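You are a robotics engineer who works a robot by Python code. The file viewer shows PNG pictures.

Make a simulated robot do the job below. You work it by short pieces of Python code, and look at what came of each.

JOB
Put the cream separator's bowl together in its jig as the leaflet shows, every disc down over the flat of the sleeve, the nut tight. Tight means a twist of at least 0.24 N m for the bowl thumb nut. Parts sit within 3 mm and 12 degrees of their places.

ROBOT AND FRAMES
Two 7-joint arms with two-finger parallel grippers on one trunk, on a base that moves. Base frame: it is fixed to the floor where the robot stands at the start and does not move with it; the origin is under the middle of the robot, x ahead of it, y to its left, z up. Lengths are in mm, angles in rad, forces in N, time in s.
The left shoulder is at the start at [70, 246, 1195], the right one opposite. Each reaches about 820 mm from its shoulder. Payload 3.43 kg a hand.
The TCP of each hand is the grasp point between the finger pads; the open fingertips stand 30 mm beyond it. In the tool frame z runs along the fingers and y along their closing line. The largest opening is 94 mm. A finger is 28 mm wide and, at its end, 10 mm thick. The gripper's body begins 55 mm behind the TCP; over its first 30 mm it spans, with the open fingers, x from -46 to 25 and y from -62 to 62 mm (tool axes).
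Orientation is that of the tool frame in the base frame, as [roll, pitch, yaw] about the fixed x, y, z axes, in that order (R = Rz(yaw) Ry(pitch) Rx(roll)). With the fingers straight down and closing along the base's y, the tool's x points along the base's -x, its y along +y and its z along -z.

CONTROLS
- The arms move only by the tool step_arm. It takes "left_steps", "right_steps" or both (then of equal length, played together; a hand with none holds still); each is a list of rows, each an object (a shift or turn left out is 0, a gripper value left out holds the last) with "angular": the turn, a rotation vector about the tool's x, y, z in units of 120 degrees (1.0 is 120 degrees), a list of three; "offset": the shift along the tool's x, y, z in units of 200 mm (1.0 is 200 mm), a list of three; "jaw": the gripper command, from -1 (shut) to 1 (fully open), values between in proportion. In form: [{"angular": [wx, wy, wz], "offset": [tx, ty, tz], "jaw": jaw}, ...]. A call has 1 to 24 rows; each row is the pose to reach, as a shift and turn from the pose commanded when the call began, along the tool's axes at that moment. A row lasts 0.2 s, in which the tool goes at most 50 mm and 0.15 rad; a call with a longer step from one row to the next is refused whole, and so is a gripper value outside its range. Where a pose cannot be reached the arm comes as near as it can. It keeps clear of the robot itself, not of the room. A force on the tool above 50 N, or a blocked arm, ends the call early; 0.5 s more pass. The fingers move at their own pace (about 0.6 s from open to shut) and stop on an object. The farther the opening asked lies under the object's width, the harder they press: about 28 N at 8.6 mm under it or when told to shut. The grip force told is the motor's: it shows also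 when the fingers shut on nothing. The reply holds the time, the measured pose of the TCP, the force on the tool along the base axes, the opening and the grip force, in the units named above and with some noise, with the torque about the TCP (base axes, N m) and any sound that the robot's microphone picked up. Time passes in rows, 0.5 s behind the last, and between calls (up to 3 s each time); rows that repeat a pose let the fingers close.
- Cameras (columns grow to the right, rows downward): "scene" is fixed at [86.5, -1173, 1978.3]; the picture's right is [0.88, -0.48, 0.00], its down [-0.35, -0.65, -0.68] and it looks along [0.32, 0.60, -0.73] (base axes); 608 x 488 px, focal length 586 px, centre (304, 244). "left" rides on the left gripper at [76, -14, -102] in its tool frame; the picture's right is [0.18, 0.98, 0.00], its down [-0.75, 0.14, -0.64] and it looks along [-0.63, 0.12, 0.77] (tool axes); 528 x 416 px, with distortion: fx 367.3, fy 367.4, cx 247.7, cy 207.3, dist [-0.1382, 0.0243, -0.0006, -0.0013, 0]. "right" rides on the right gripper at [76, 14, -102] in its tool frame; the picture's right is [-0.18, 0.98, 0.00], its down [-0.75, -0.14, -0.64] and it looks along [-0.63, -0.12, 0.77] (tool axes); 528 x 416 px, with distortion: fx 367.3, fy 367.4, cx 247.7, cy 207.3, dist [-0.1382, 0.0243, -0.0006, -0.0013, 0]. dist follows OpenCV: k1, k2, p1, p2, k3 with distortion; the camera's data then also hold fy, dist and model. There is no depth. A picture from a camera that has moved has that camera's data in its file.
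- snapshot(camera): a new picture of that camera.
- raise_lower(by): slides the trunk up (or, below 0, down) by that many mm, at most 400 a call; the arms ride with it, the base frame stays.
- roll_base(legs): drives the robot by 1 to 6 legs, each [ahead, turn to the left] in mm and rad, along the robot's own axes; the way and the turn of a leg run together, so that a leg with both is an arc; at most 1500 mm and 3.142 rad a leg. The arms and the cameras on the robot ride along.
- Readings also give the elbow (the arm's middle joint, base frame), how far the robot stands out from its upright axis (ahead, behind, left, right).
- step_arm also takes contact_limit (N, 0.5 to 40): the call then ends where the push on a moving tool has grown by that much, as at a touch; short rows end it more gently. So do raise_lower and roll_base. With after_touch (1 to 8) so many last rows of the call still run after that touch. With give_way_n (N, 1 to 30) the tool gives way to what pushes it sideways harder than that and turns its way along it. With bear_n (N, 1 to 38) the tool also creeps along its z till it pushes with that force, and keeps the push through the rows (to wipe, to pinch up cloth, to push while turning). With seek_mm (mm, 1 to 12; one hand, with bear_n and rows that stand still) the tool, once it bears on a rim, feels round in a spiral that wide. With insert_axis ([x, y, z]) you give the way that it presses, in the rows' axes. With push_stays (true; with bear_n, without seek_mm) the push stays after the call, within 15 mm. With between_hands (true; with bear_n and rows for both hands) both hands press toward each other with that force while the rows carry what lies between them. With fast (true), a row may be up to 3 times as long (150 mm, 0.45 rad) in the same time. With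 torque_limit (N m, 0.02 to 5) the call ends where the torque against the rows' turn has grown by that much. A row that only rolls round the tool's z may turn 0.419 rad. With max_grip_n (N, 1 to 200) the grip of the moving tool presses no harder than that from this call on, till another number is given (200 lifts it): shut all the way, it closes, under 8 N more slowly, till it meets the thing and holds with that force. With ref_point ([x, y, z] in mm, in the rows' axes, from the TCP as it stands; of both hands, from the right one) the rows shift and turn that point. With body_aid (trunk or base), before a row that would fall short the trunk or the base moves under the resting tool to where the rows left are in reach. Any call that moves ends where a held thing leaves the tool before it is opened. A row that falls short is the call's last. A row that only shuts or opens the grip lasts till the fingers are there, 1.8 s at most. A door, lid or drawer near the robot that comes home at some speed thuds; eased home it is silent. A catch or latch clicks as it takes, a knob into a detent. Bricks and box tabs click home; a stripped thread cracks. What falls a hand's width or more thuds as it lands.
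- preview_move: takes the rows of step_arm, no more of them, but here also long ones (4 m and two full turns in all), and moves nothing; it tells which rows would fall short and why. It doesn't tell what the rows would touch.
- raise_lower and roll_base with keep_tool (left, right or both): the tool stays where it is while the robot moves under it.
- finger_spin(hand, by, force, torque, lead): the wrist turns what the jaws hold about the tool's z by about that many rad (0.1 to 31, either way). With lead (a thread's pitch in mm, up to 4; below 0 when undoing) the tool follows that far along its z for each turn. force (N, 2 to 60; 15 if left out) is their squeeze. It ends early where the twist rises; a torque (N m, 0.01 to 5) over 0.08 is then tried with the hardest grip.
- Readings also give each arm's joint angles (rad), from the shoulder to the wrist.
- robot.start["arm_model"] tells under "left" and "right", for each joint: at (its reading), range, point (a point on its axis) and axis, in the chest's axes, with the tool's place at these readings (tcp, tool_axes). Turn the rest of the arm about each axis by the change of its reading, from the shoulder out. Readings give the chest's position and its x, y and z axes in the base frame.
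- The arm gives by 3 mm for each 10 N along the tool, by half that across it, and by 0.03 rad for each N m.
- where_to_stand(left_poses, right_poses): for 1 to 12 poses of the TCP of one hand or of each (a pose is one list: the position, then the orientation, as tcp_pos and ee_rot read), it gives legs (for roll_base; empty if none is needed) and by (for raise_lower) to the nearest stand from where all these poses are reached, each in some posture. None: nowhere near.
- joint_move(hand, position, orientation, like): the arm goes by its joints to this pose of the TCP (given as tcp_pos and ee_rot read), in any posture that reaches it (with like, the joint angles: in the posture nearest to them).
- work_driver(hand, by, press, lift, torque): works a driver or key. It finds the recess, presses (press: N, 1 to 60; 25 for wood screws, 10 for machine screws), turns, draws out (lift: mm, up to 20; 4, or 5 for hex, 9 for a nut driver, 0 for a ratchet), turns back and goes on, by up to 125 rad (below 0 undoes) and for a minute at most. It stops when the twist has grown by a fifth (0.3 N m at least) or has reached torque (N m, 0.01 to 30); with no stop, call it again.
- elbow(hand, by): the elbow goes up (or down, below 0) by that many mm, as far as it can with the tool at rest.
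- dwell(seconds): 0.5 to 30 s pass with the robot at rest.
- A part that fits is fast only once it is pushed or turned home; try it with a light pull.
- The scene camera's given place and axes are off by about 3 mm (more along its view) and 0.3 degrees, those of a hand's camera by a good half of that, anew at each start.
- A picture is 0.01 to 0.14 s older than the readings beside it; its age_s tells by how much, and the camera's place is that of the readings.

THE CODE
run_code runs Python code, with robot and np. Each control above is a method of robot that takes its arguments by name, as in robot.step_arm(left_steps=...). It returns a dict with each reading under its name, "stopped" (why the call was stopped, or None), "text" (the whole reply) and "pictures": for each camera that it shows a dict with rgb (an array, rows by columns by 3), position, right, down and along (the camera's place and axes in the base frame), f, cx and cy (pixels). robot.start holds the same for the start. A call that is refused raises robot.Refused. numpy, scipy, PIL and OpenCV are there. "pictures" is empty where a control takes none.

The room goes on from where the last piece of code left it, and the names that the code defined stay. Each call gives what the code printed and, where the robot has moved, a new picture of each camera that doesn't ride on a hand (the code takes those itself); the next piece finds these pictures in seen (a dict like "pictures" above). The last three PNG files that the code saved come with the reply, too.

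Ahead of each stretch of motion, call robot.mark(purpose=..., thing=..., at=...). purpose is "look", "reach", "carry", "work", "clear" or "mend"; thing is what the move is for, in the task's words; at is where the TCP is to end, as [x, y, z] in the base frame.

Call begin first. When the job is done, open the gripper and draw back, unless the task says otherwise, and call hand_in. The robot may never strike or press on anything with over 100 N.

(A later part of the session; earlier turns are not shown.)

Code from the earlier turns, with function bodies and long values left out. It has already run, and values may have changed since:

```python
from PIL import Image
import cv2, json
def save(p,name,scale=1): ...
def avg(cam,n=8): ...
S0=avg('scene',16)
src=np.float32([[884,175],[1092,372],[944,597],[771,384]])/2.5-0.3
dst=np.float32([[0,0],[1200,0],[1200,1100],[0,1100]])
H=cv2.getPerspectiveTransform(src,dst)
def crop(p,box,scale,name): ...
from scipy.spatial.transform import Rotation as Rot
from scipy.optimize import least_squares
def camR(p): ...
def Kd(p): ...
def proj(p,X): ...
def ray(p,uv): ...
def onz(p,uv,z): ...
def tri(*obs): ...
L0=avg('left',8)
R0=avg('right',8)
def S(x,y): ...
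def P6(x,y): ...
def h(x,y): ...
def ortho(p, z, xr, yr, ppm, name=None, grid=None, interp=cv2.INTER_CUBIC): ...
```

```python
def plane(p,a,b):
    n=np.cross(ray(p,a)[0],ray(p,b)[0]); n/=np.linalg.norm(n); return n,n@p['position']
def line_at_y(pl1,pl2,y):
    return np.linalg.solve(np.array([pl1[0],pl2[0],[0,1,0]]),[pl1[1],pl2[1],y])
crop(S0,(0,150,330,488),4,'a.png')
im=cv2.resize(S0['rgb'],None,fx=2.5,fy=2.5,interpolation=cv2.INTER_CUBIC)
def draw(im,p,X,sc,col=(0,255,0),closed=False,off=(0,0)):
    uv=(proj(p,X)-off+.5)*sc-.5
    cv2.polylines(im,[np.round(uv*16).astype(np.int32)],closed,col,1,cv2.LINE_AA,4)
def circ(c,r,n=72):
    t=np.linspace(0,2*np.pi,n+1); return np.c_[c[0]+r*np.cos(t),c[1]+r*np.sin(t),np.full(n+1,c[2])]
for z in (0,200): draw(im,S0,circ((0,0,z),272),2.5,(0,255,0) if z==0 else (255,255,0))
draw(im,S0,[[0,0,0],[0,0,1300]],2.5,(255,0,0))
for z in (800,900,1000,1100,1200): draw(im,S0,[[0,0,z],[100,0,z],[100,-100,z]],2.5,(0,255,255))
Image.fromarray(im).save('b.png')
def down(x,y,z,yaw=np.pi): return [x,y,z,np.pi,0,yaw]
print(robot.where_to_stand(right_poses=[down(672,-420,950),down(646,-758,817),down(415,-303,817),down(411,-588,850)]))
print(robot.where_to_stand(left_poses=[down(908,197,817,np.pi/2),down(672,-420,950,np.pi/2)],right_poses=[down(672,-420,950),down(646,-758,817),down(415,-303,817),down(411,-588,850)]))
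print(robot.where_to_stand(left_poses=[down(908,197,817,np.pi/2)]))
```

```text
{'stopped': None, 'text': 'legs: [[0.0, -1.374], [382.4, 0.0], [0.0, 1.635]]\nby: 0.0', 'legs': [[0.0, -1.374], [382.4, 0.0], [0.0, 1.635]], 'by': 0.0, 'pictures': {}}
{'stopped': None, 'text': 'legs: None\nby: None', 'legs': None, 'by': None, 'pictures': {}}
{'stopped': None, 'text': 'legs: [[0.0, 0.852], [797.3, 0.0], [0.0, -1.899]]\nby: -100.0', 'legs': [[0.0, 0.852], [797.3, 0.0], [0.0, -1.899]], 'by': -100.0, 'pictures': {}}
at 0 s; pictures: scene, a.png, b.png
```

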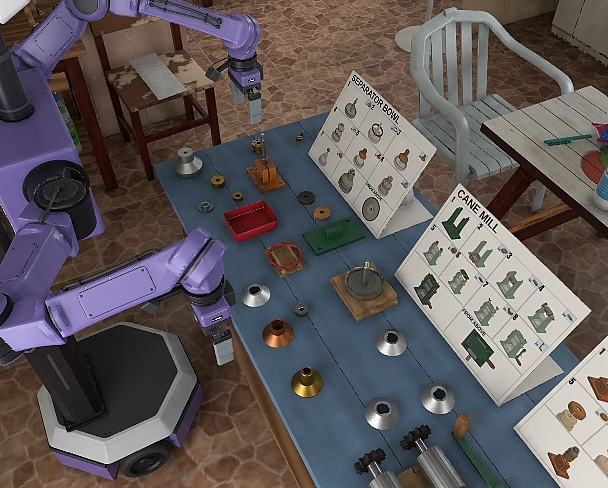

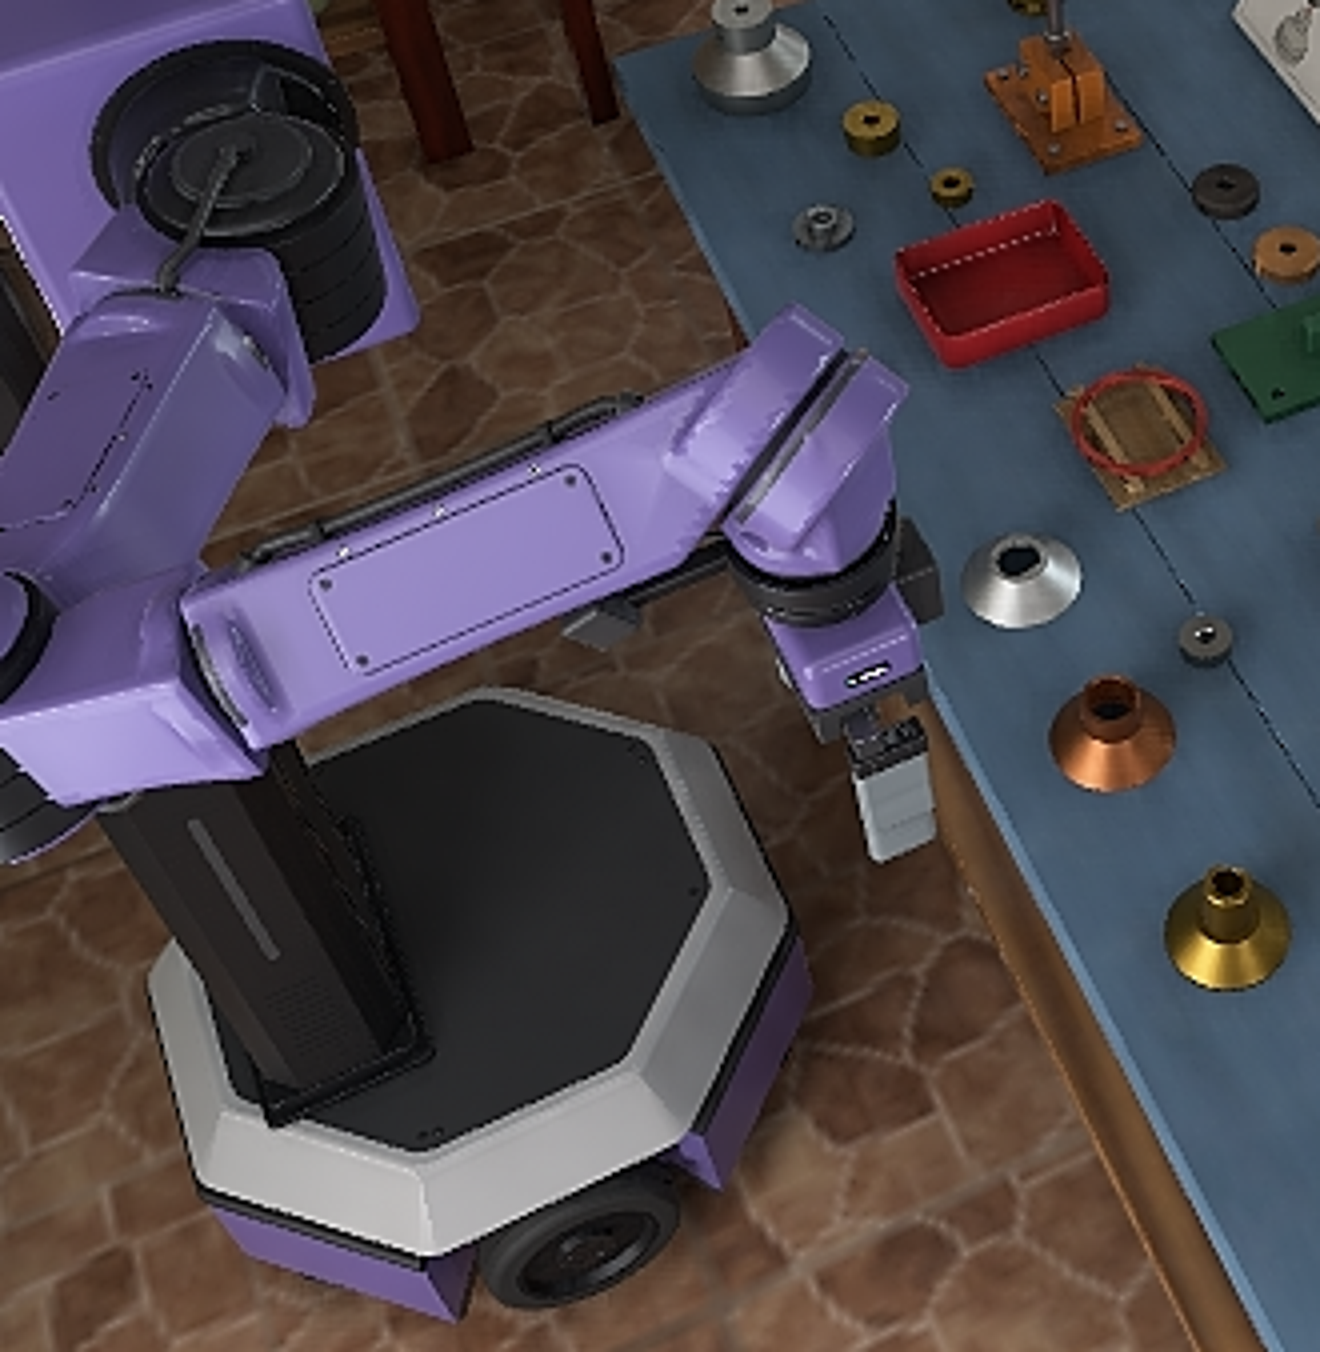

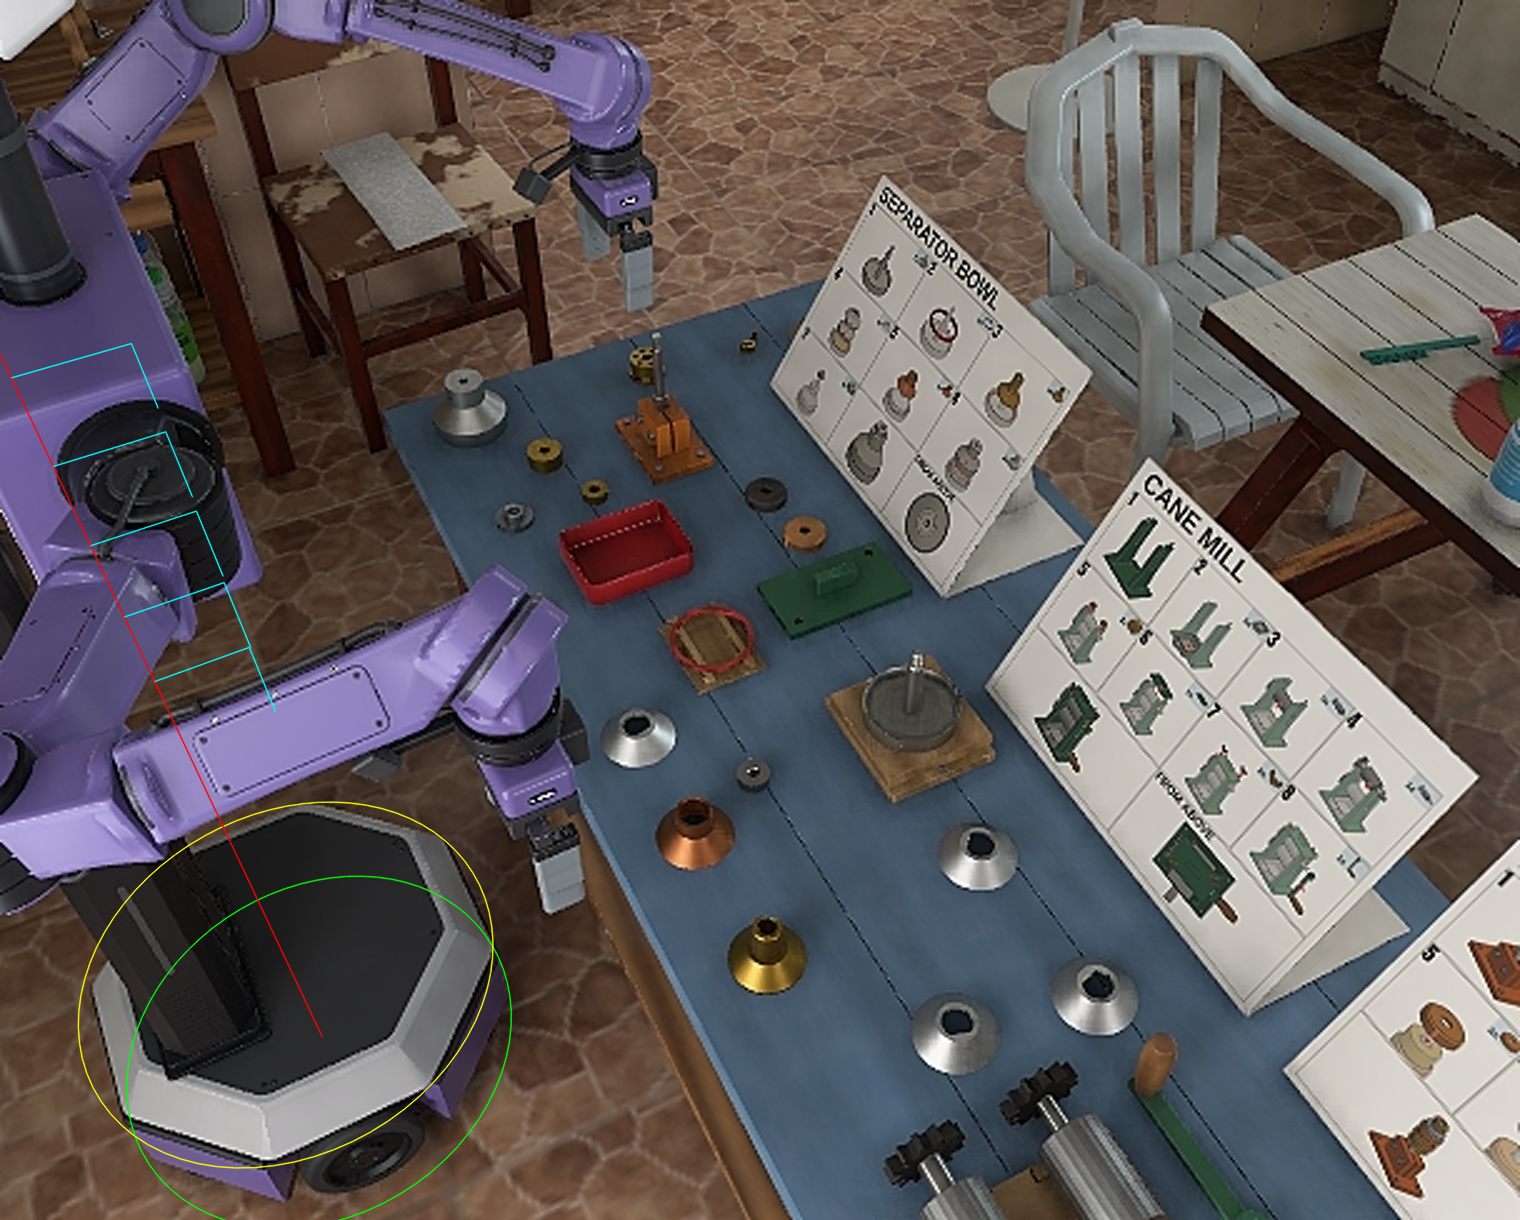

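```python
def gam(a,g=0.6): return (255*(a/255.)**g).astype(np.uint8)
q=dict(S0);q['rgb']=gam(S0['rgb']);crop(q,(200,290,340,488),7,'a.png')
q=dict(R0);q['rgb']=gam(R0['rgb']);crop(q,(0,0,528,160),3,'b.png')
q=dict(S0);q['rgb']=gam(S0['rgb']);crop(q,(140,150,240,280),8,'c.png')
```

```text
at 0 s; pictures: a.png, b.png, c.png
```

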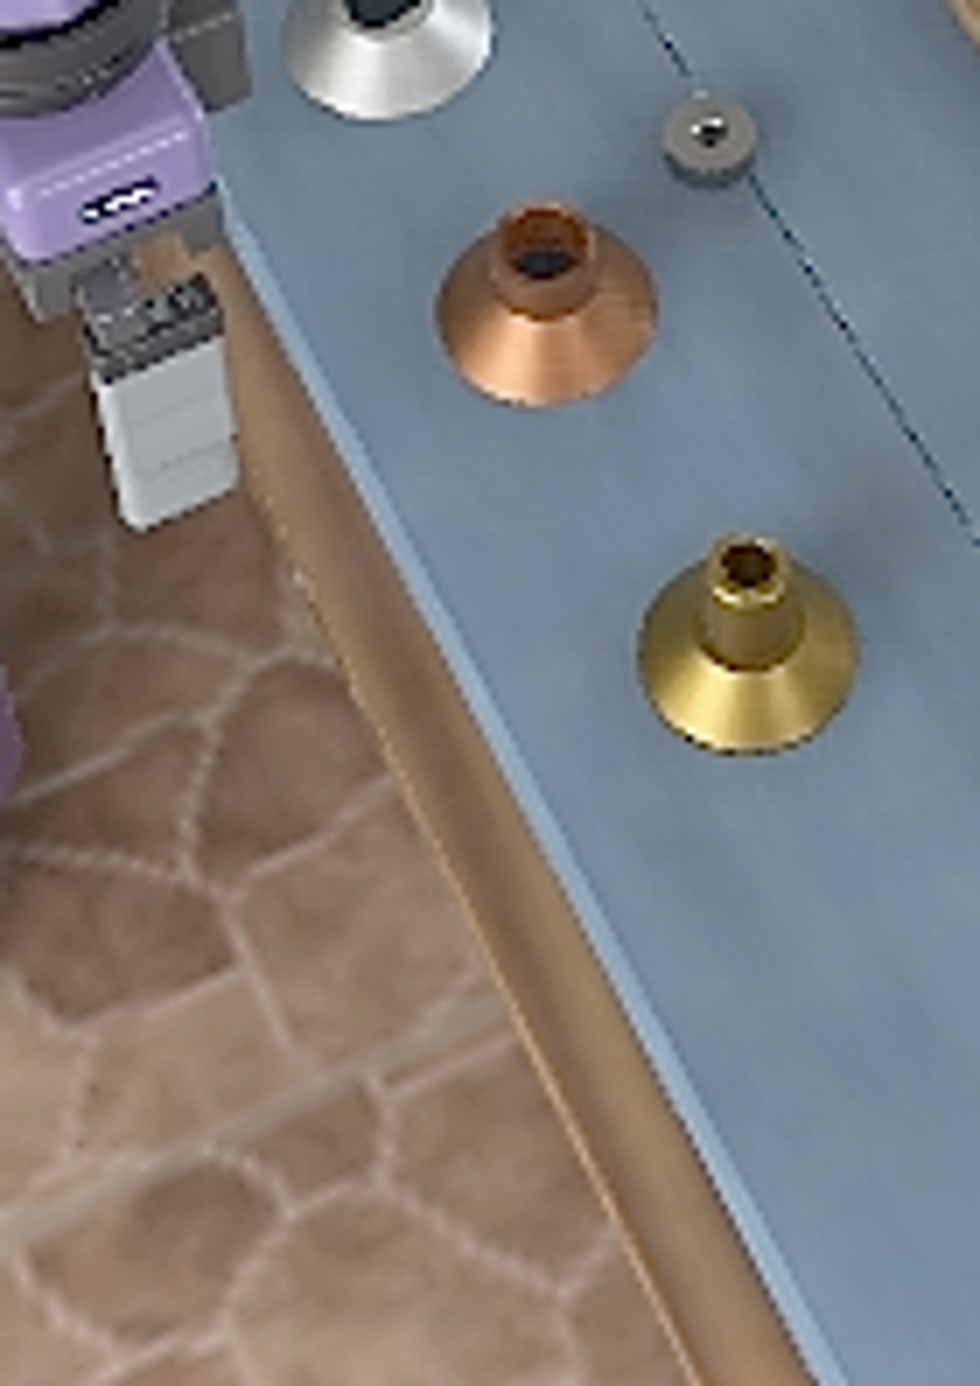

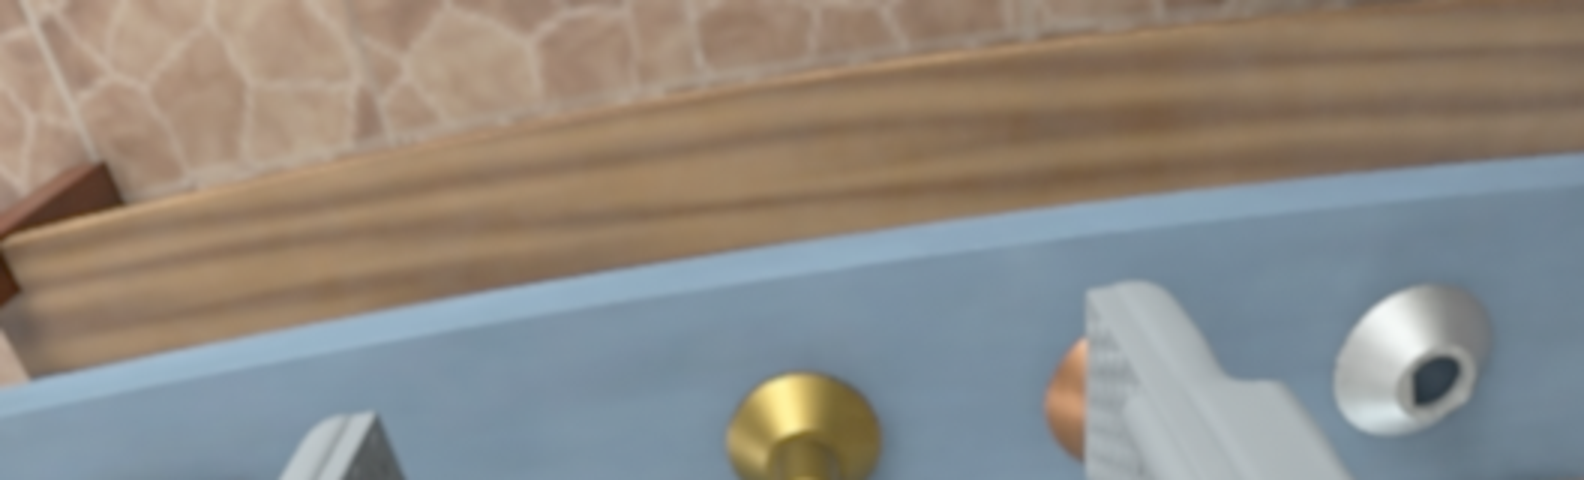

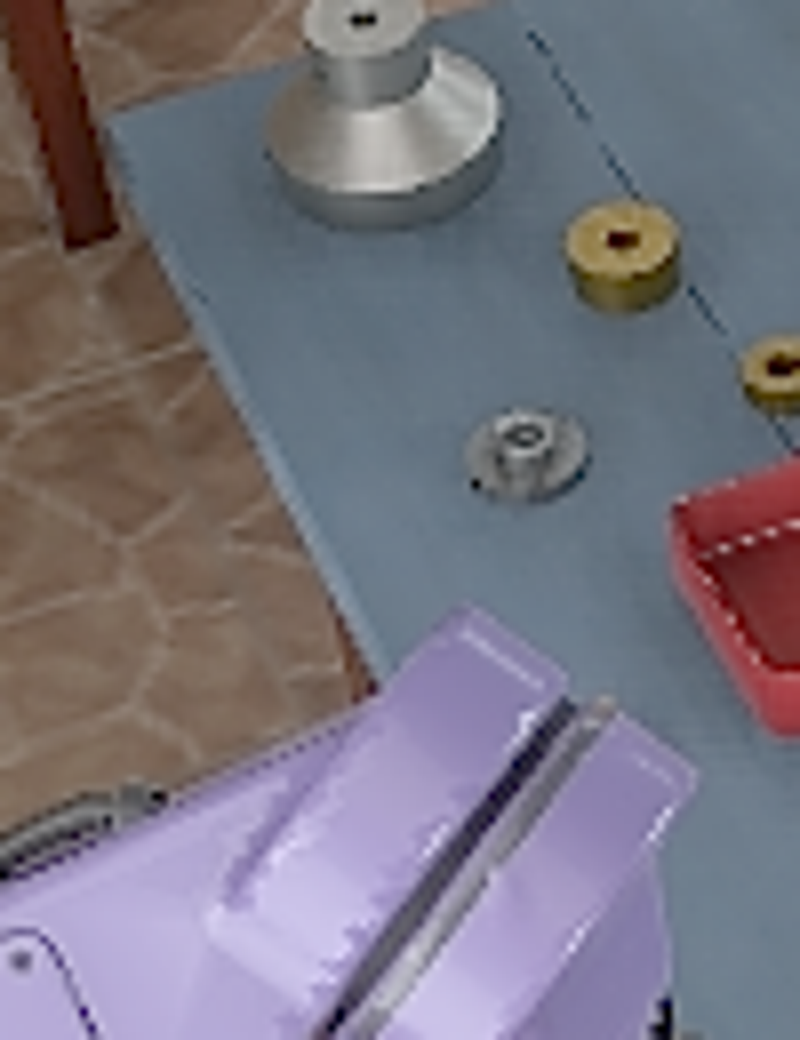

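```python
A=lambda x,y:np.array([200+x/7-.5,290+y/7-.5]); B=lambda x,y:np.array([x/3-.5,y/3-.5])
p1=plane(S0,A(297,580),A(695,1380)); p2=plane(R0,B(130,204),B(1100,33))
print('shelf',line_at_y(p1,p2,-600),line_at_y(p1,p2,0))
print('leg foot',onz(R0,[B(105,161),B(123,203)],0))
print('table edge R',onz(R0,[B(0,418),B(800,267),B(1580,182)],787))
print('table edge S',onz(S0,[A(230,190),A(848,1380),[140+108/8-.5,150+124/8-.5]],787))
for z in (150,200,250,300): print(z,onz(R0,[B(130,204),B(1100,33)],z)[:,:2].ravel(),onz(S0,[A(297,580),A(695,1380)],z)[:,:2].ravel())
# base octagon
C=lambda x,y:np.array([x/4-.5,150+y/4-.5])
for z in (150,180,210): print(z,onz(S0,[C(150,985),C(198,1185),C(430,1255),C(680,1130),C(788,912),C(708,738),C(490,688)],z)[:,:2].round().tolist())
```

```text
shelf [ 391.51 -600.    167.43] [402.     0.   196.09]
leg foot [[  355.8  -1342.16     0.  ]
 [  405.87 -1345.07     0.  ]]
table edge R [[ 319.97 -959.48  787.  ]
 [ 326.07 -577.22  787.  ]
 [ 336.44 -243.26  787.  ]]
table edge S [[ 338.87 -335.71  787.  ]
 [ 325.97 -801.9   787.  ]
 [ 355.35  322.06  787.  ]]
150 [  377.22 -1242.89   404.51  -284.44] [ 406.26 -124.99  395.03 -571.42]
200 [  366.61 -1211.44   392.63  -297.61] [ 397.51 -153.65  386.59 -587.88]
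250 [  356.   -1179.98   380.75  -310.79] [ 388.77 -182.31  378.15 -604.33]
300 [  345.39 -1148.53   368.87  -323.96] [ 380.02 -210.98  369.72 -620.78]
150 [[-248.0, 127.0], [-251.0, -73.0], [-102.0, -218.0], [106.0, -214.0], [258.0, -68.0], [259.0, 139.0], [98.0, 291.0]]
180 [[-243.0, 106.0], [-245.0, -91.0], [-99.0, -234.0], [106.0, -230.0], [255.0, -86.0], [257.0, 117.0], [98.0, 267.0]]
210 [[-237.0, 85.0], [-240.0, -109.0], [-96.0, -250.0], [105.0, -245.0], [252.0, -104.0], [254.0, 96.0], [97.0, 243.0]]
at 0 s; pictures: none, as the robot has not moved
```

```python
o=[robot.snapshot(camera='left') for i in range(12)]
print(o[0].keys()); print(o[0]['text'])
print(np.array([x['pictures']['left']['position'] for x in o]).std(0), np.array([x['pictures']['left']['along'] for x in o]).std(0)*1000)
if 'left_tcp_pos' in o[0]:
    print(np.array([x['left_tcp_pos'] for x in o])); print(np.array([x['left_ee_rot'] for x in o])*1000)
```

```text
dict_keys(['stopped', 'text', 'taken', 'pictures'])
taken
[0. 0. 0.] [0. 0. 0.]
at 0 s; pictures: none, as the robot has not moved
```

```python
from scipy.spatial.transform import Slerp
def RPY(e): return Rot.from_euler('xyz',e).as_matrix()
def Rz(a): return Rot.from_rotvec([0,0,a]).as_matrix()
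def Ry(a): return Rot.from_rotvec([0,a,0]).as_matrix()
def Rx(a): return Rot.from_rotvec([a,0,0]).as_matrix()
DOWN=np.diag([-1.,1,-1])
def ori(yaw=0,tilt=0): # yaw 0: camera on the -x side looking to +x; tilt>0: fingers lean away from the camera
    return Rz(yaw)@Ry(-tilt)@DOWN
def rv(R): return Rot.from_matrix(R).as_rotvec()
last=robot.start
def meas(hand,r=None):
    r=r or last; return np.array(r[hand+'_tcp_pos'],float),RPY(r[hand+'_ee_rot'])
cmd={'left':[np.array([565.4,27.0,1118.6]),ori()],'right':[np.array([224.8,-579.3,1121.7]),ori()]}
jaw={'left':1.,'right':1.}
def J(w): return float(np.clip(w/47.-1,-1,1))
def torows(hand,poses):
    pc,Rc=cmd[hand]; out=[]
    for p,R,j in poses:
        d={'offset':(Rc.T@(p-pc)/200).tolist(),'angular':(rv(Rc.T@R)/(2*np.pi/3)).tolist()}
        if j is not None: d['jaw']=float(j)
        out.append(d)
    return out
def path(hand,wps,v=42,w=0.125,blend=40,n=None,start=None,ease=True):
    """wps: list of (p,R,jaw); rounded corners, eased ends"""
    st=start or (cmd[hand][0],cmd[hand][1],jaw[hand])
    P=[np.array(st[0],float)];Rs=[st[1]];Js=[st[2]]
    for q in wps:
        P.append(np.array(q[0],float));Rs.append(Rs[-1] if len(q)<2 or q[1] is None else q[1]);Js.append(Js[-1] if len(q)<3 or q[2] is None else q[2])
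    P=np.array(P);k=len(P)-1
    u=np.linspace(0,k,200*k+1); pos=np.array([np.interp(u,np.arange(k+1),P[:,i]) for i in range(3)]).T
    for i in range(1,k):
        la=np.linalg.norm(P[i]-P[i-1]);lb=np.linalg.norm(P[i+1]-P[i])
        if min(la,lb)<1e-6: continue
        b=min(blend,la*.5,lb*.5)
        if b<=0: continue
        ua,ub=i-b/la,i+b/lb;m=(u>ua)&(u<ub)
        t=np.where(u[m]<i,.5*(u[m]-ua)/(i-ua),.5+.5*(u[m]-i)/(ub-i))[:,None]
        pos[m]=(1-t)**2*(P[i]+(P[i-1]-P[i])*b/la)+2*t*(1-t)*P[i]+t*t*(P[i]+(P[i+1]-P[i])*b/lb)
    sl=Slerp(np.arange(k+1),Rot.from_matrix(np.array(Rs)));rr=sl(u)
    c=np.maximum(np.linalg.norm(np.diff(pos,axis=0),axis=1)/v,(rr[:-1].inv()*rr[1:]).magnitude()/w)+1e-9
    s=np.r_[0,np.cumsum(c)];T=s[-1]
    N=n or max(1,int(np.ceil(T+(1.6 if ease and T>.6 else 0))))
    wt=np.ones(N)
    if ease and N>=3: wt[0]=.5;wt[-1]=.35
    if ease and N>=5: wt[1]=.9;wt[-2]=.75
    ss=np.cumsum(wt)/wt.sum()*T;uu=np.clip(np.interp(ss,s,u),0,k)
    return [(np.array([np.interp(x,u,pos[:,i]) for i in range(3)]),sl(x).as_matrix(),float(np.interp(x,np.arange(k+1),Js))) for x in uu]
def brief(r,hands=('left','right')):
    for hd in hands:
        p,R=meas(hd,r)
        yw=np.arctan2(-R[0,1],R[1,1])
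        print(hd,'tcp',p,'cmd',cmd[hd][0],'yaw %.3f'%yw,'z',(R[:,2]*1000).round(),'F',r[hd+'_force'],'T',r[hd+'_ft_torque'],'w',r[hd+'_width'],'g',r[hd+'_grasp_force'])
    known=('time_s','left_','right_','trunk travel','robot x','stands out','chest ')
    ex=[l for l in r['text'].split('\n') if not l.startswith(known)]
    print('t',r.get('time_s'),'stopped:',r['stopped'],ex)
log=[]
def play(left=None,right=None,quiet=False,**kw):
    global last
    N=max(len(left or []),len(right or []))
    seq={hd:(q+[q[-1]]*(N-len(q))) for hd,q in (('left',left),('right',right)) if q}
    for i in range(0,N,24):
        a={hd+'_steps':torows(hd,q[i:i+24]) for hd,q in seq.items()}
        last=r=robot.step_arm(**a,**kw); log.append(r)
        for hd,q in seq.items():
            e=q[i:i+24][-1]; cmd[hd]=[e[0].copy(),e[1].copy()]
            js=[x[2] for x in q[i:i+24] if x[2] is not None]
            if js: jaw[hd]=js[-1]
        if r['stopped']:
            for hd in seq: cmd[hd]=list(meas(hd))
            break
    if not quiet: brief(r,list(seq))
    return r
def prev(hand,poses):
    if len(poses)>24: poses=[poses[int(i)] for i in np.linspace(0,len(poses)-1,24)]
    print(robot.preview_move(**{hand+'_steps':torows(hand,poses)})['text'])
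def camoff(p,hand,r=None):
    tp,R=meas(hand,r); return R.T@(p['position']-tp), rv(R.T@camR(p).T)
print(camoff(L0,'left'),camoff(R0,'right'))
pl=path('left',[((715,50,1110),ori(-0.12,0.55))])
print(len(pl)); prev('left',pl)
```

```text
(array([  76.93,  -14.72, -104.23]), array([-0.58, -0.48,  1.33])) (array([  75.92,   12.02, -102.01]), array([-0.51, -0.61,  1.67]))
7
every row is in reach
at 0 s; pictures: scene
```

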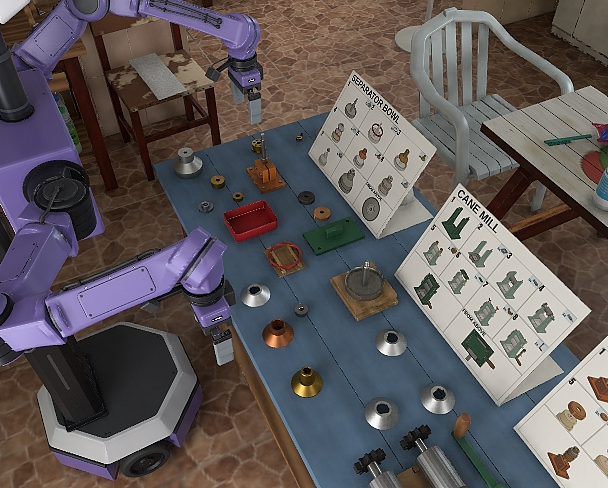

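```python
pl=path('left',[((725,40,1095),ori(-0.12,0.58))])
prev('left',pl)
robot.mark(purpose='look',thing='separator bowl leaflet',at=[725,40,1095])
r=play(left=pl)
L1=avg('left',8); print(camoff(L1,'left'))
q=dict(L1);q['rgb']=L1['rgb'][::-1,::-1].copy(); save(q,'a.png',3)
```

```text
every row is in reach
left tcp [ 725.4   40.4 1094.3] cmd [ 725.   40. 1095.] yaw -0.122 z [ 542.  -67. -838.] F [0.1, 0.1, 0.3] T [0.02, -0.02, 0.01] w 94.0 g 0.1
t 1.9 stopped: None ["left joints allow a turn about the tool's z of: [4.014, -1.571]"]
(array([  77.43,  -15.58, -103.15]), array([-0.58, -0.48,  1.32]))
at 2 s; pictures: scene, a.png
```

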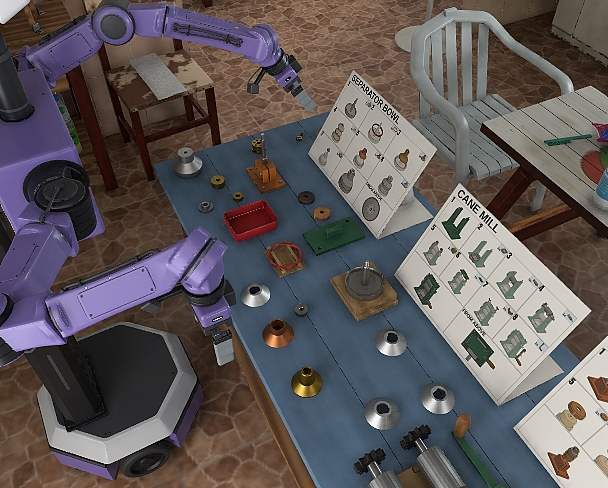

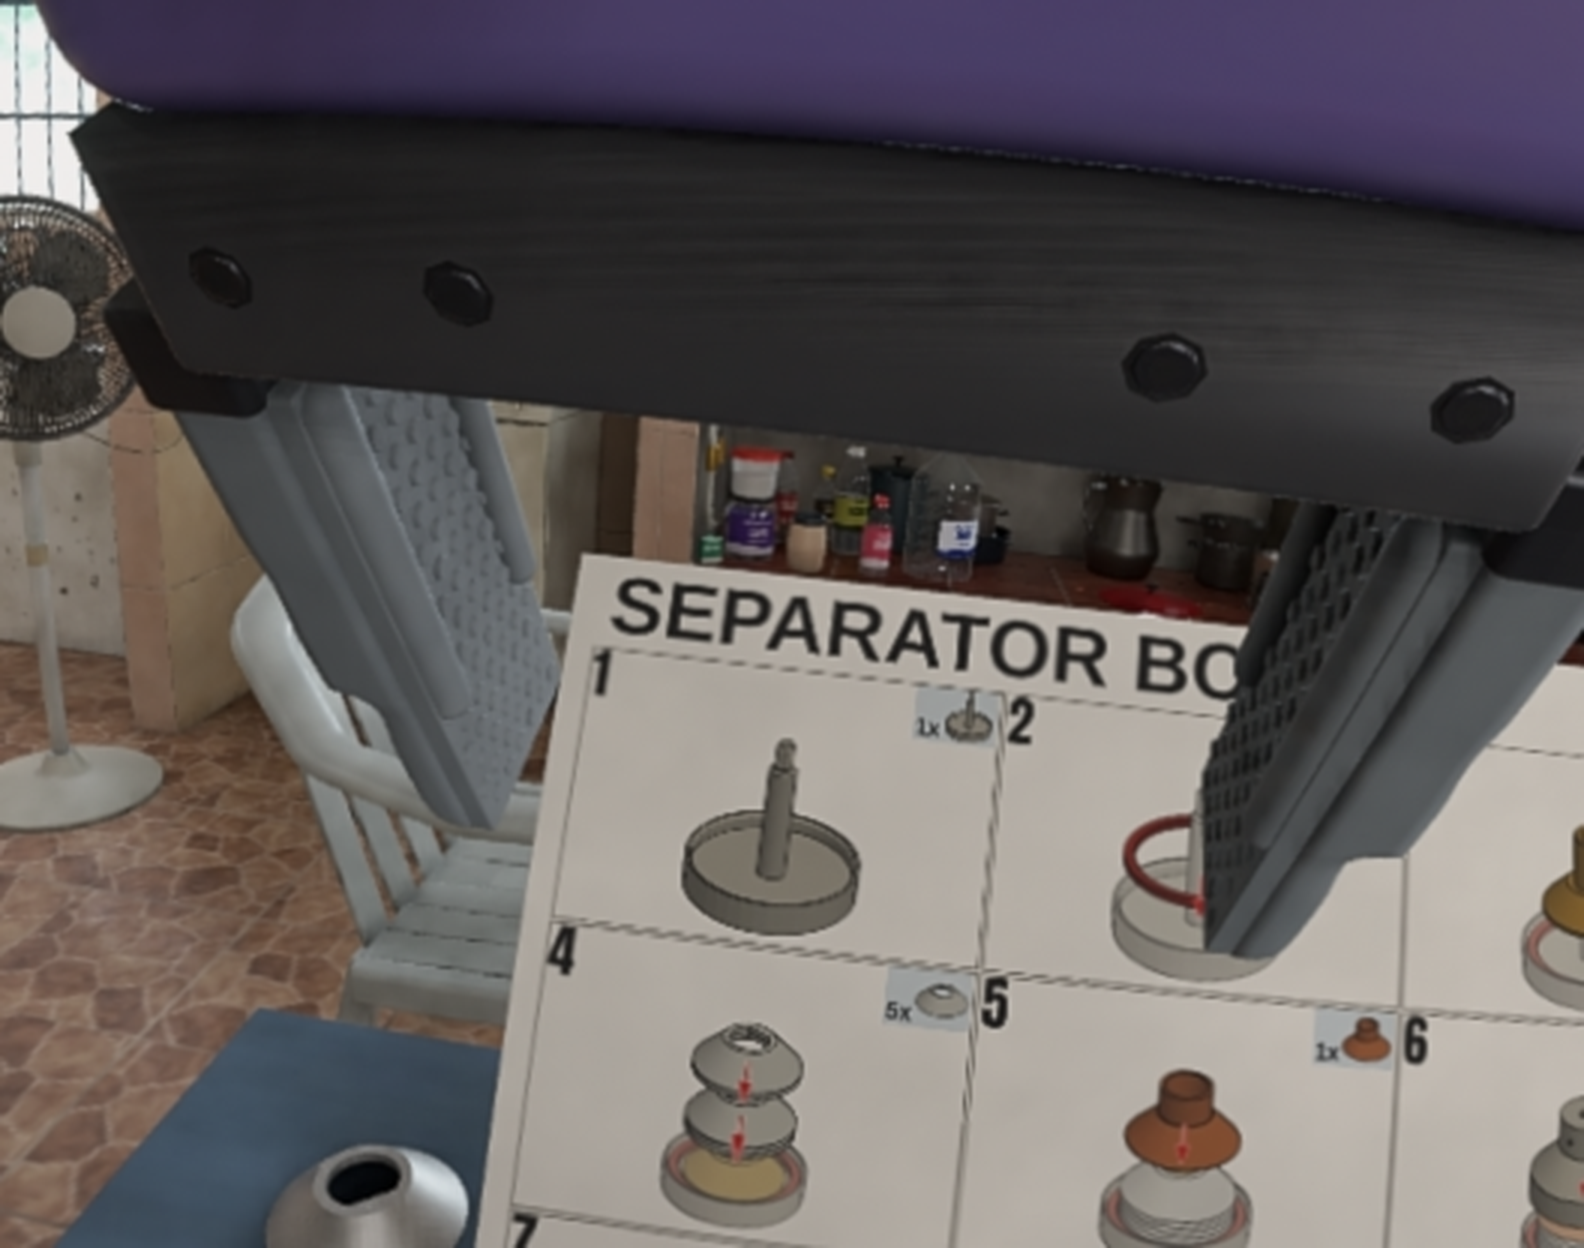

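```python
L1=avg('left',24)
q=dict(L1);q['rgb']=L1['rgb'][::-1,::-1].copy()
crop(q,(205,225,345,416),7,'a.png');crop(q,(350,260,528,416),7,'b.png');crop(q,(75,365,175,416),12,'c.png')
```

```text
at 2 s; pictures: a.png, b.png, c.png
```

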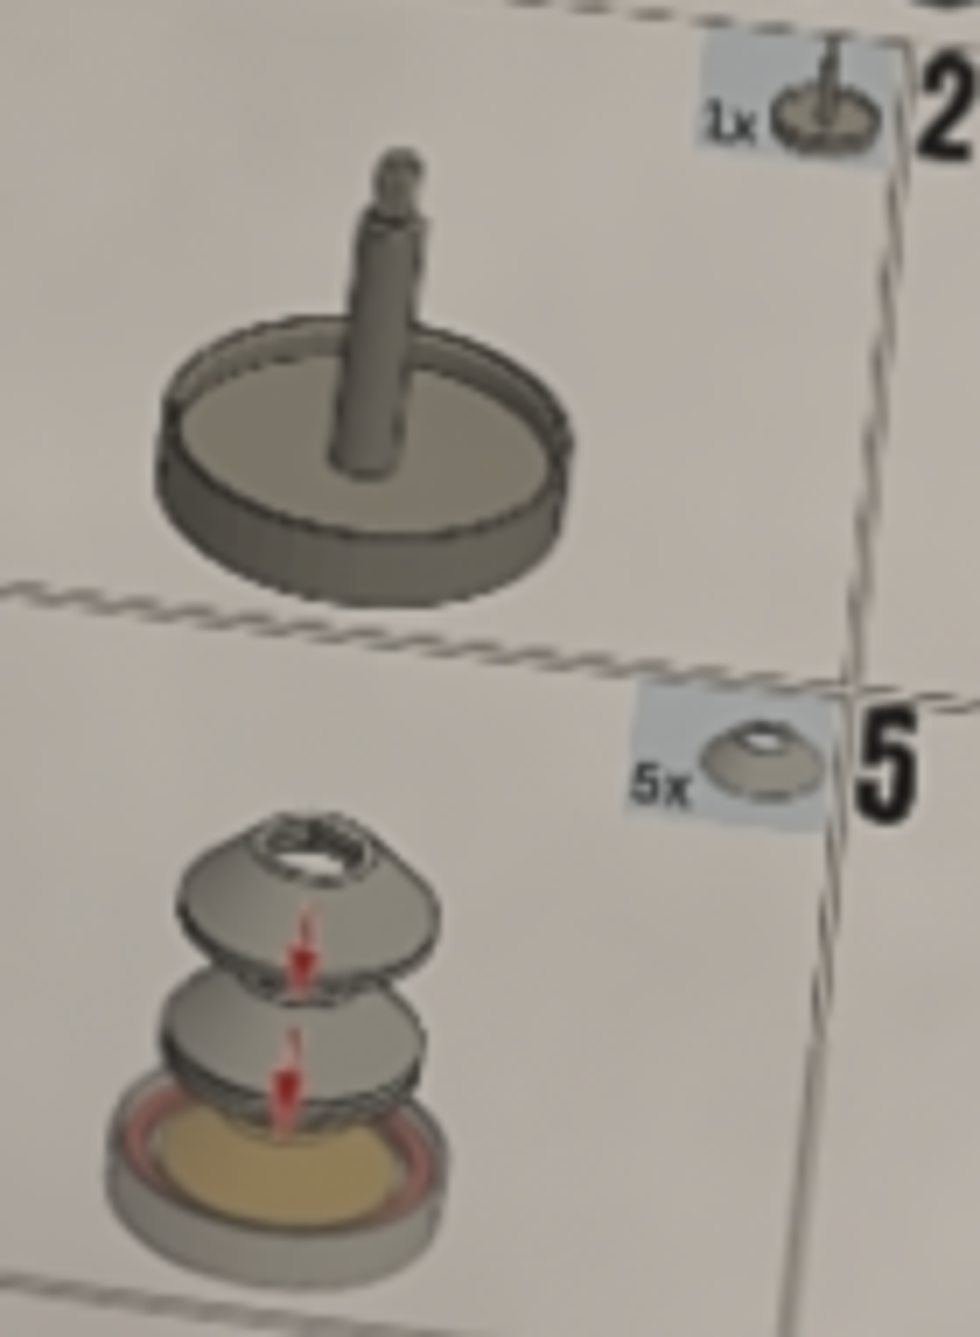

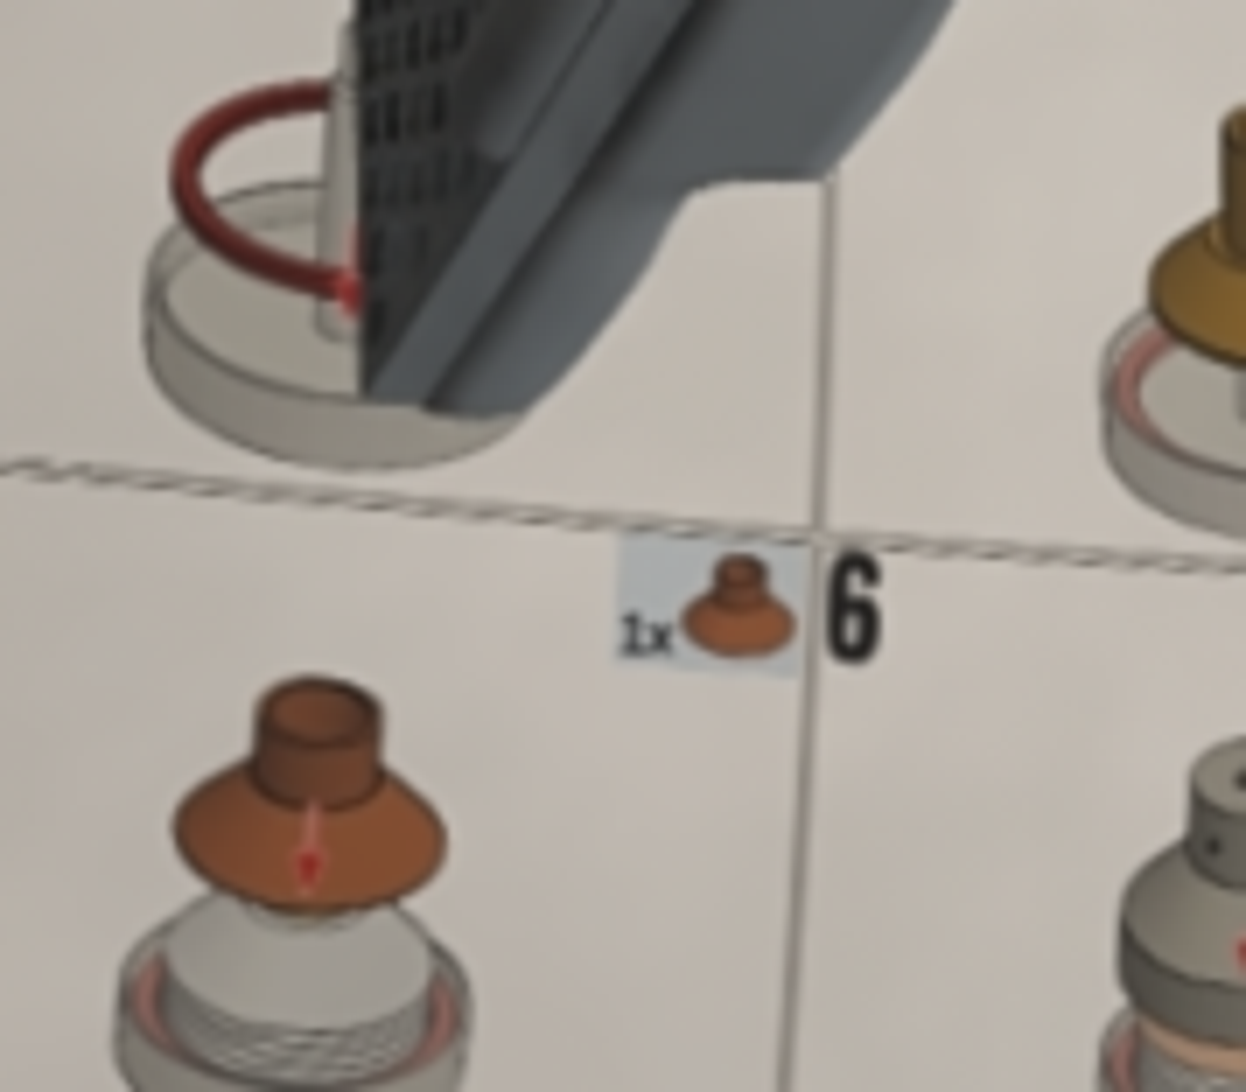

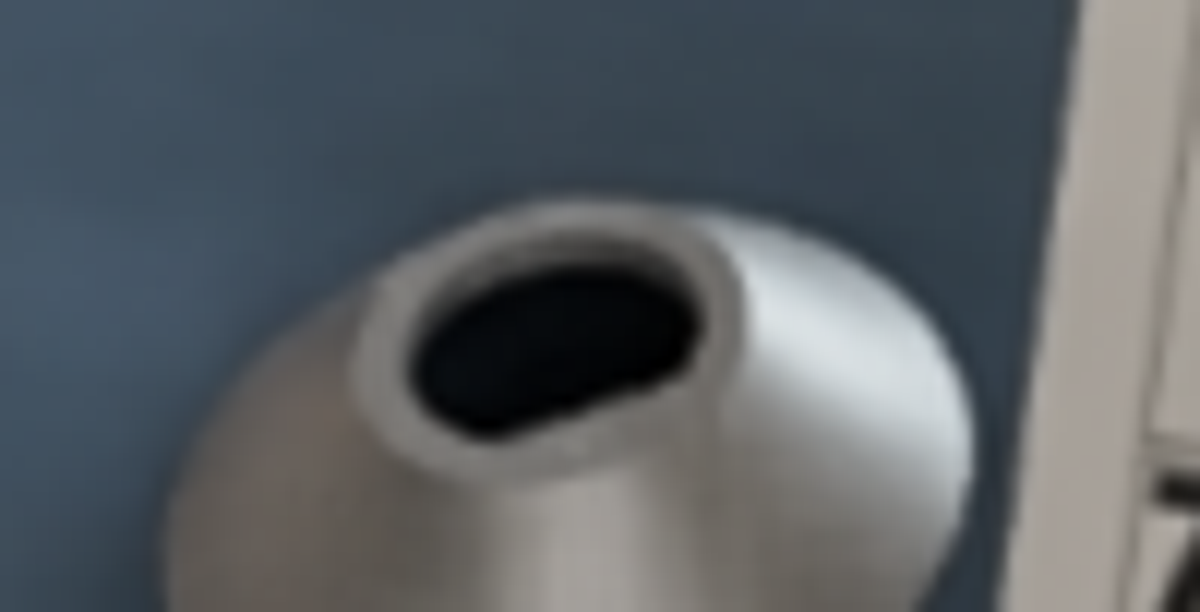

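```python
def F3(x,y): return np.array([528-x/3-.5,416-y/3-.5])   # flipped 3x picture
def FC(x,y,x0,y0,s): return np.array([528-(x0+x/s)-.5,416-(y0+y/s)-.5])
print('E top',tri((L1,FC(550,342,75,365,12)),(L0,np.array([1246/4-.5,130+488/4-.5]))))
print('leaf top-left',tri((L1,F3(584,555)),(S0,S(884,175))))
print('table far corner',onz(L1,[F3(260,1010)],787))
ims=[]
for p in (L0,L1):
    ims.append(np.hstack([ortho(p,z,(850,960),(140,250),6,None,10) for z in (787,809)]))
Image.fromarray(np.vstack(ims)).save('a.png')
```

```text
E top (array([917.75, 202.06, 794.86]), [0.3387156869638831, 0.23415003094915468])
leaf top-left (array([ 962.16,  131.4 , 1046.19]), [4.155232951995908, 1.4672349748696003])
table far corner [[1016.52  298.03  787.  ]]
at 2 s; pictures: a.png
```

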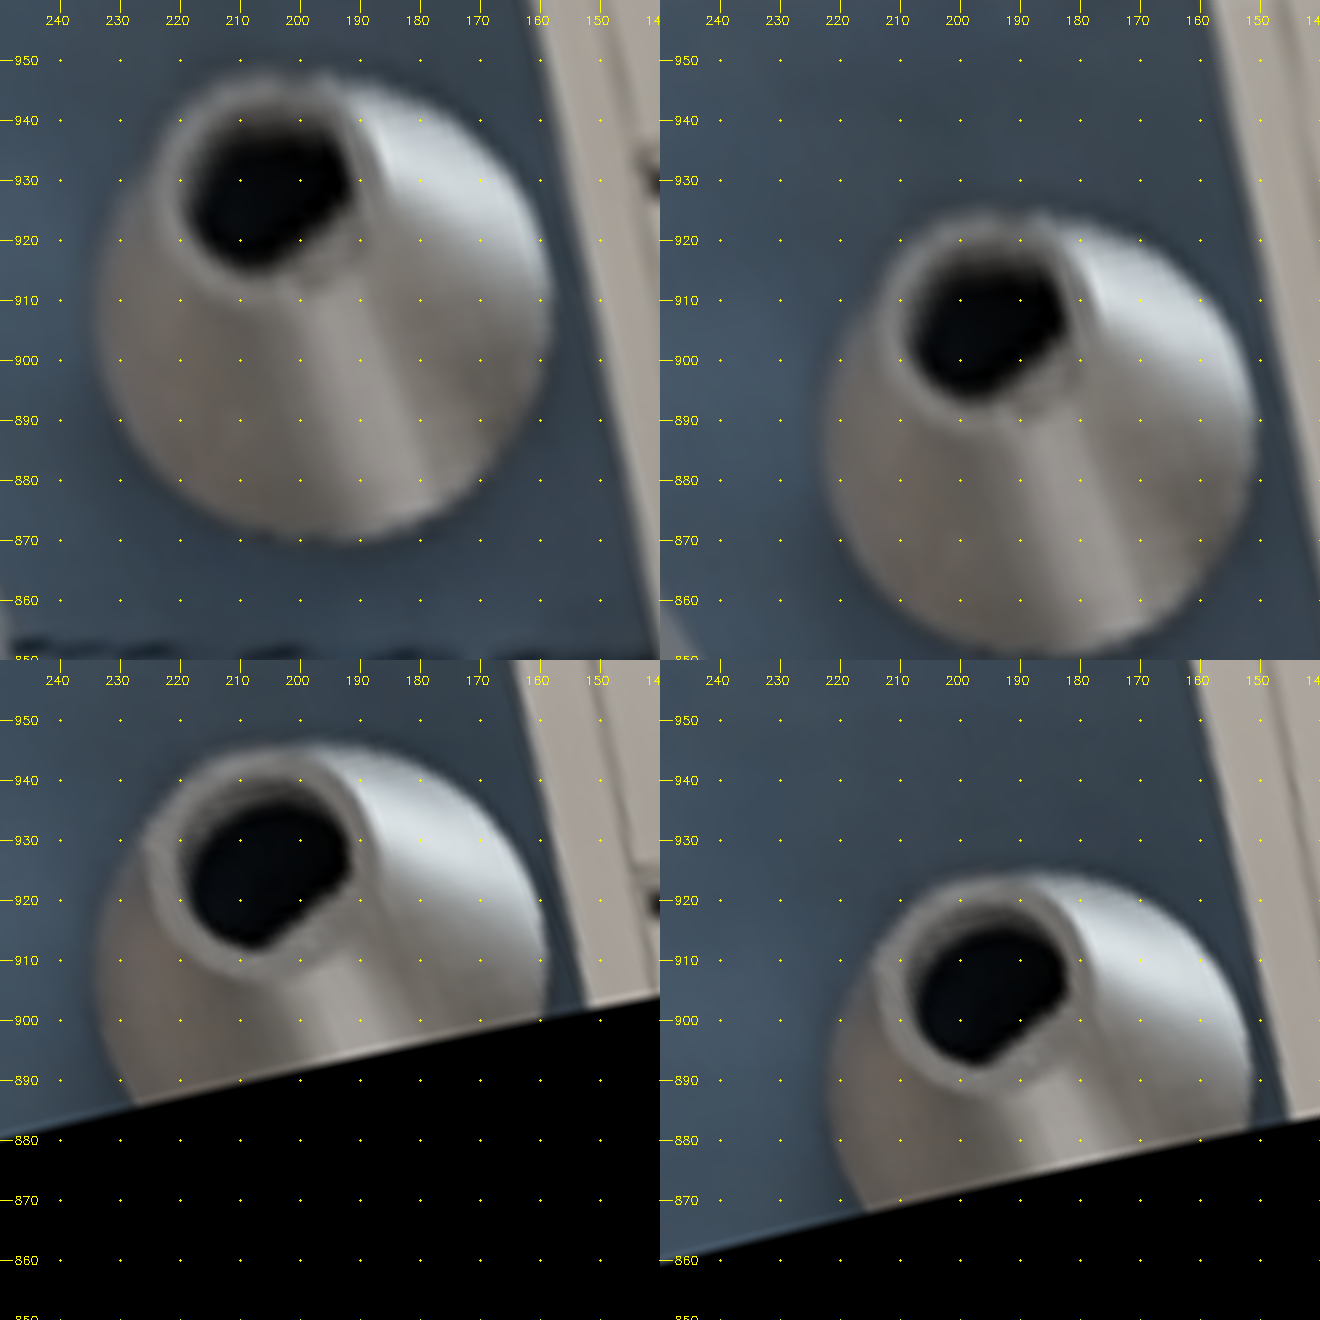

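```python
AM=robot.start['arm_model']
def fk(hand,q):
    m=AM[hand];T=np.eye(4);pts=[]
    for i in range(7):
        a=np.array(m['axis'][i]);a/=np.linalg.norm(a);p=np.array(m['point'][i]);pts.append((T@np.r_[p,1])[:3])
        R=Rot.from_rotvec(a*(q[i]-m['at'][i])).as_matrix();Ti=np.eye(4);Ti[:3,:3]=R;Ti[:3,3]=p-R@p;T=T@Ti
    return (T@np.r_[m['tcp'],1])[:3],T[:3,:3]@np.array(m['tool_axes']).T,np.array(pts)
def ik(hand,p,R,base,q0,hz=1195):
    Rb=Rz(base[2]);pc=Rb.T@(np.array(p)-[base[0],base[1],hz]);Rc=Rb.T@R
    rg=np.array(AM[hand]['range']);q0=np.clip(q0,rg[:,0]+.02,rg[:,1]-.02)
    def f(q):
        a,b,_=fk(hand,q);return np.r_[a-pc,200*rv(Rc.T@b),.3*(q-q0)]
    s=least_squares(f,q0,bounds=(rg[:,0],rg[:,1]));return s.x,np.linalg.norm(s.fun[:6]),fk(hand,s.x)[2]@Rb.T+[base[0],base[1],hz]
print(fk('left',last['left_joint angles'])[0]+[0,0,1195],last['left_tcp_pos'],last['chest position'],last['left_joint angles'])
for base in [(110,-53,-0.9),(115,-45,-0.75),(118,-66,-1.02),(115,0,-0.9)]:
    q=np.array(last['left_joint angles'])
    for p,R in [((725,40,1095),ori(-0.12,0.58)),((800,200,1020),ori(-0.8,0.3)),((908,196,900),ori(-np.pi/2)),((908,196,817),ori(-np.pi/2))]:
        q,e,pts=ik('left',p,R,base,q)
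    print(base,q,'err',round(e,1),'shoulder',pts[1],'elbow',pts[3],np.linalg.norm(pts[5]-pts[1]))
for z in (0,800,1100): print(z,onz(S0,[[0,488],[0,380],[0,270],[100,488],[200,488]],z)[:,:2].round().tolist())
```

```text
[ 725.55   40.39 1095.  ] [725.4, 40.4, 1094.3] [-1.1, -1.1, 1194.8] [2.159, -0.202, 0.339, 0.899, -0.204, -0.831, 0.644]
(110, -53, -0.9) [ 1.57  1.02 -0.43  0.64  0.83 -1.16 -1.67] err 0.0 shoulder [ 346.63   45.53 1195.  ] elbow [ 632.89   90.86 1168.39] 610.8221259199437
(115, -45, -0.75) [ 1.56  0.81 -0.37  0.61  0.77 -1.18 -1.56] err 0.0 shoulder [ 334.24   87.78 1195.  ] elbow [ 622.26  116.77 1164.66] 613.3758010669837
(118, -66, -1.02) [ 1.6   1.16 -0.55  0.71 -2.81  1.15  0.71] err 0.0 shoulder [ 364.72    3.49 1195.  ] elbow [ 649.43   59.49 1172.28] 606.2139731695711
(115, 0, -0.9) [ 1.75  0.94 -0.43  0.83  0.64 -1.03 -1.61] err 0.0 shoulder [ 351.62   98.53 1195.  ] elbow [ 641.82  120.67 1197.41] 595.2986114854815
0 [[-453.0, -53.0], [-385.0, 368.0], [-294.0, 938.0], [-161.0, -211.0], [130.0, -370.0]]
800 [[-235.0, -506.0], [-195.0, -255.0], [-140.0, 84.0], [-61.0, -600.0], [113.0, -694.0]]
1100 [[-153.0, -676.0], [-123.0, -489.0], [-82.0, -236.0], [-24.0, -746.0], [106.0, -816.0]]
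at 2 s; pictures: none, as the robot has not moved
```

```python
pr=path('right',[((400,-230,1095),ori(0.1))])
prev('right',pr)
robot.mark(purpose='reach',thing='sealing ring',at=[400,-230,1095])
r=play(right=pr)
print(r['stands out'],r['right_elbow'])
R1=avg('right',8); print(camoff(R1,'right'))
q=dict(R1);q['rgb']=R1['rgb'][::-1,::-1].copy(); save(q,'a.png',3)
```

```text
every row is in reach
right tcp [ 399.1 -229.9 1094. ] cmd [ 400. -230. 1095.] yaw 0.100 z [    1.    -3. -1000.] F [-1.0, 0.3, -0.3] T [0.01, 0.01, -0.03] w 94.1 g 0.1
t 4.6 stopped: None ["right joints allow a turn about the tool's z of: [1.396, -5.236]"]
[760.0, 272.0, 311.0, 568.0] [219.7, -495.1, 1186.8]
(array([  74.9 ,   14.36, -103.63]), array([-0.51, -0.61,  1.68]))
at 5 s; pictures: scene, a.png
```

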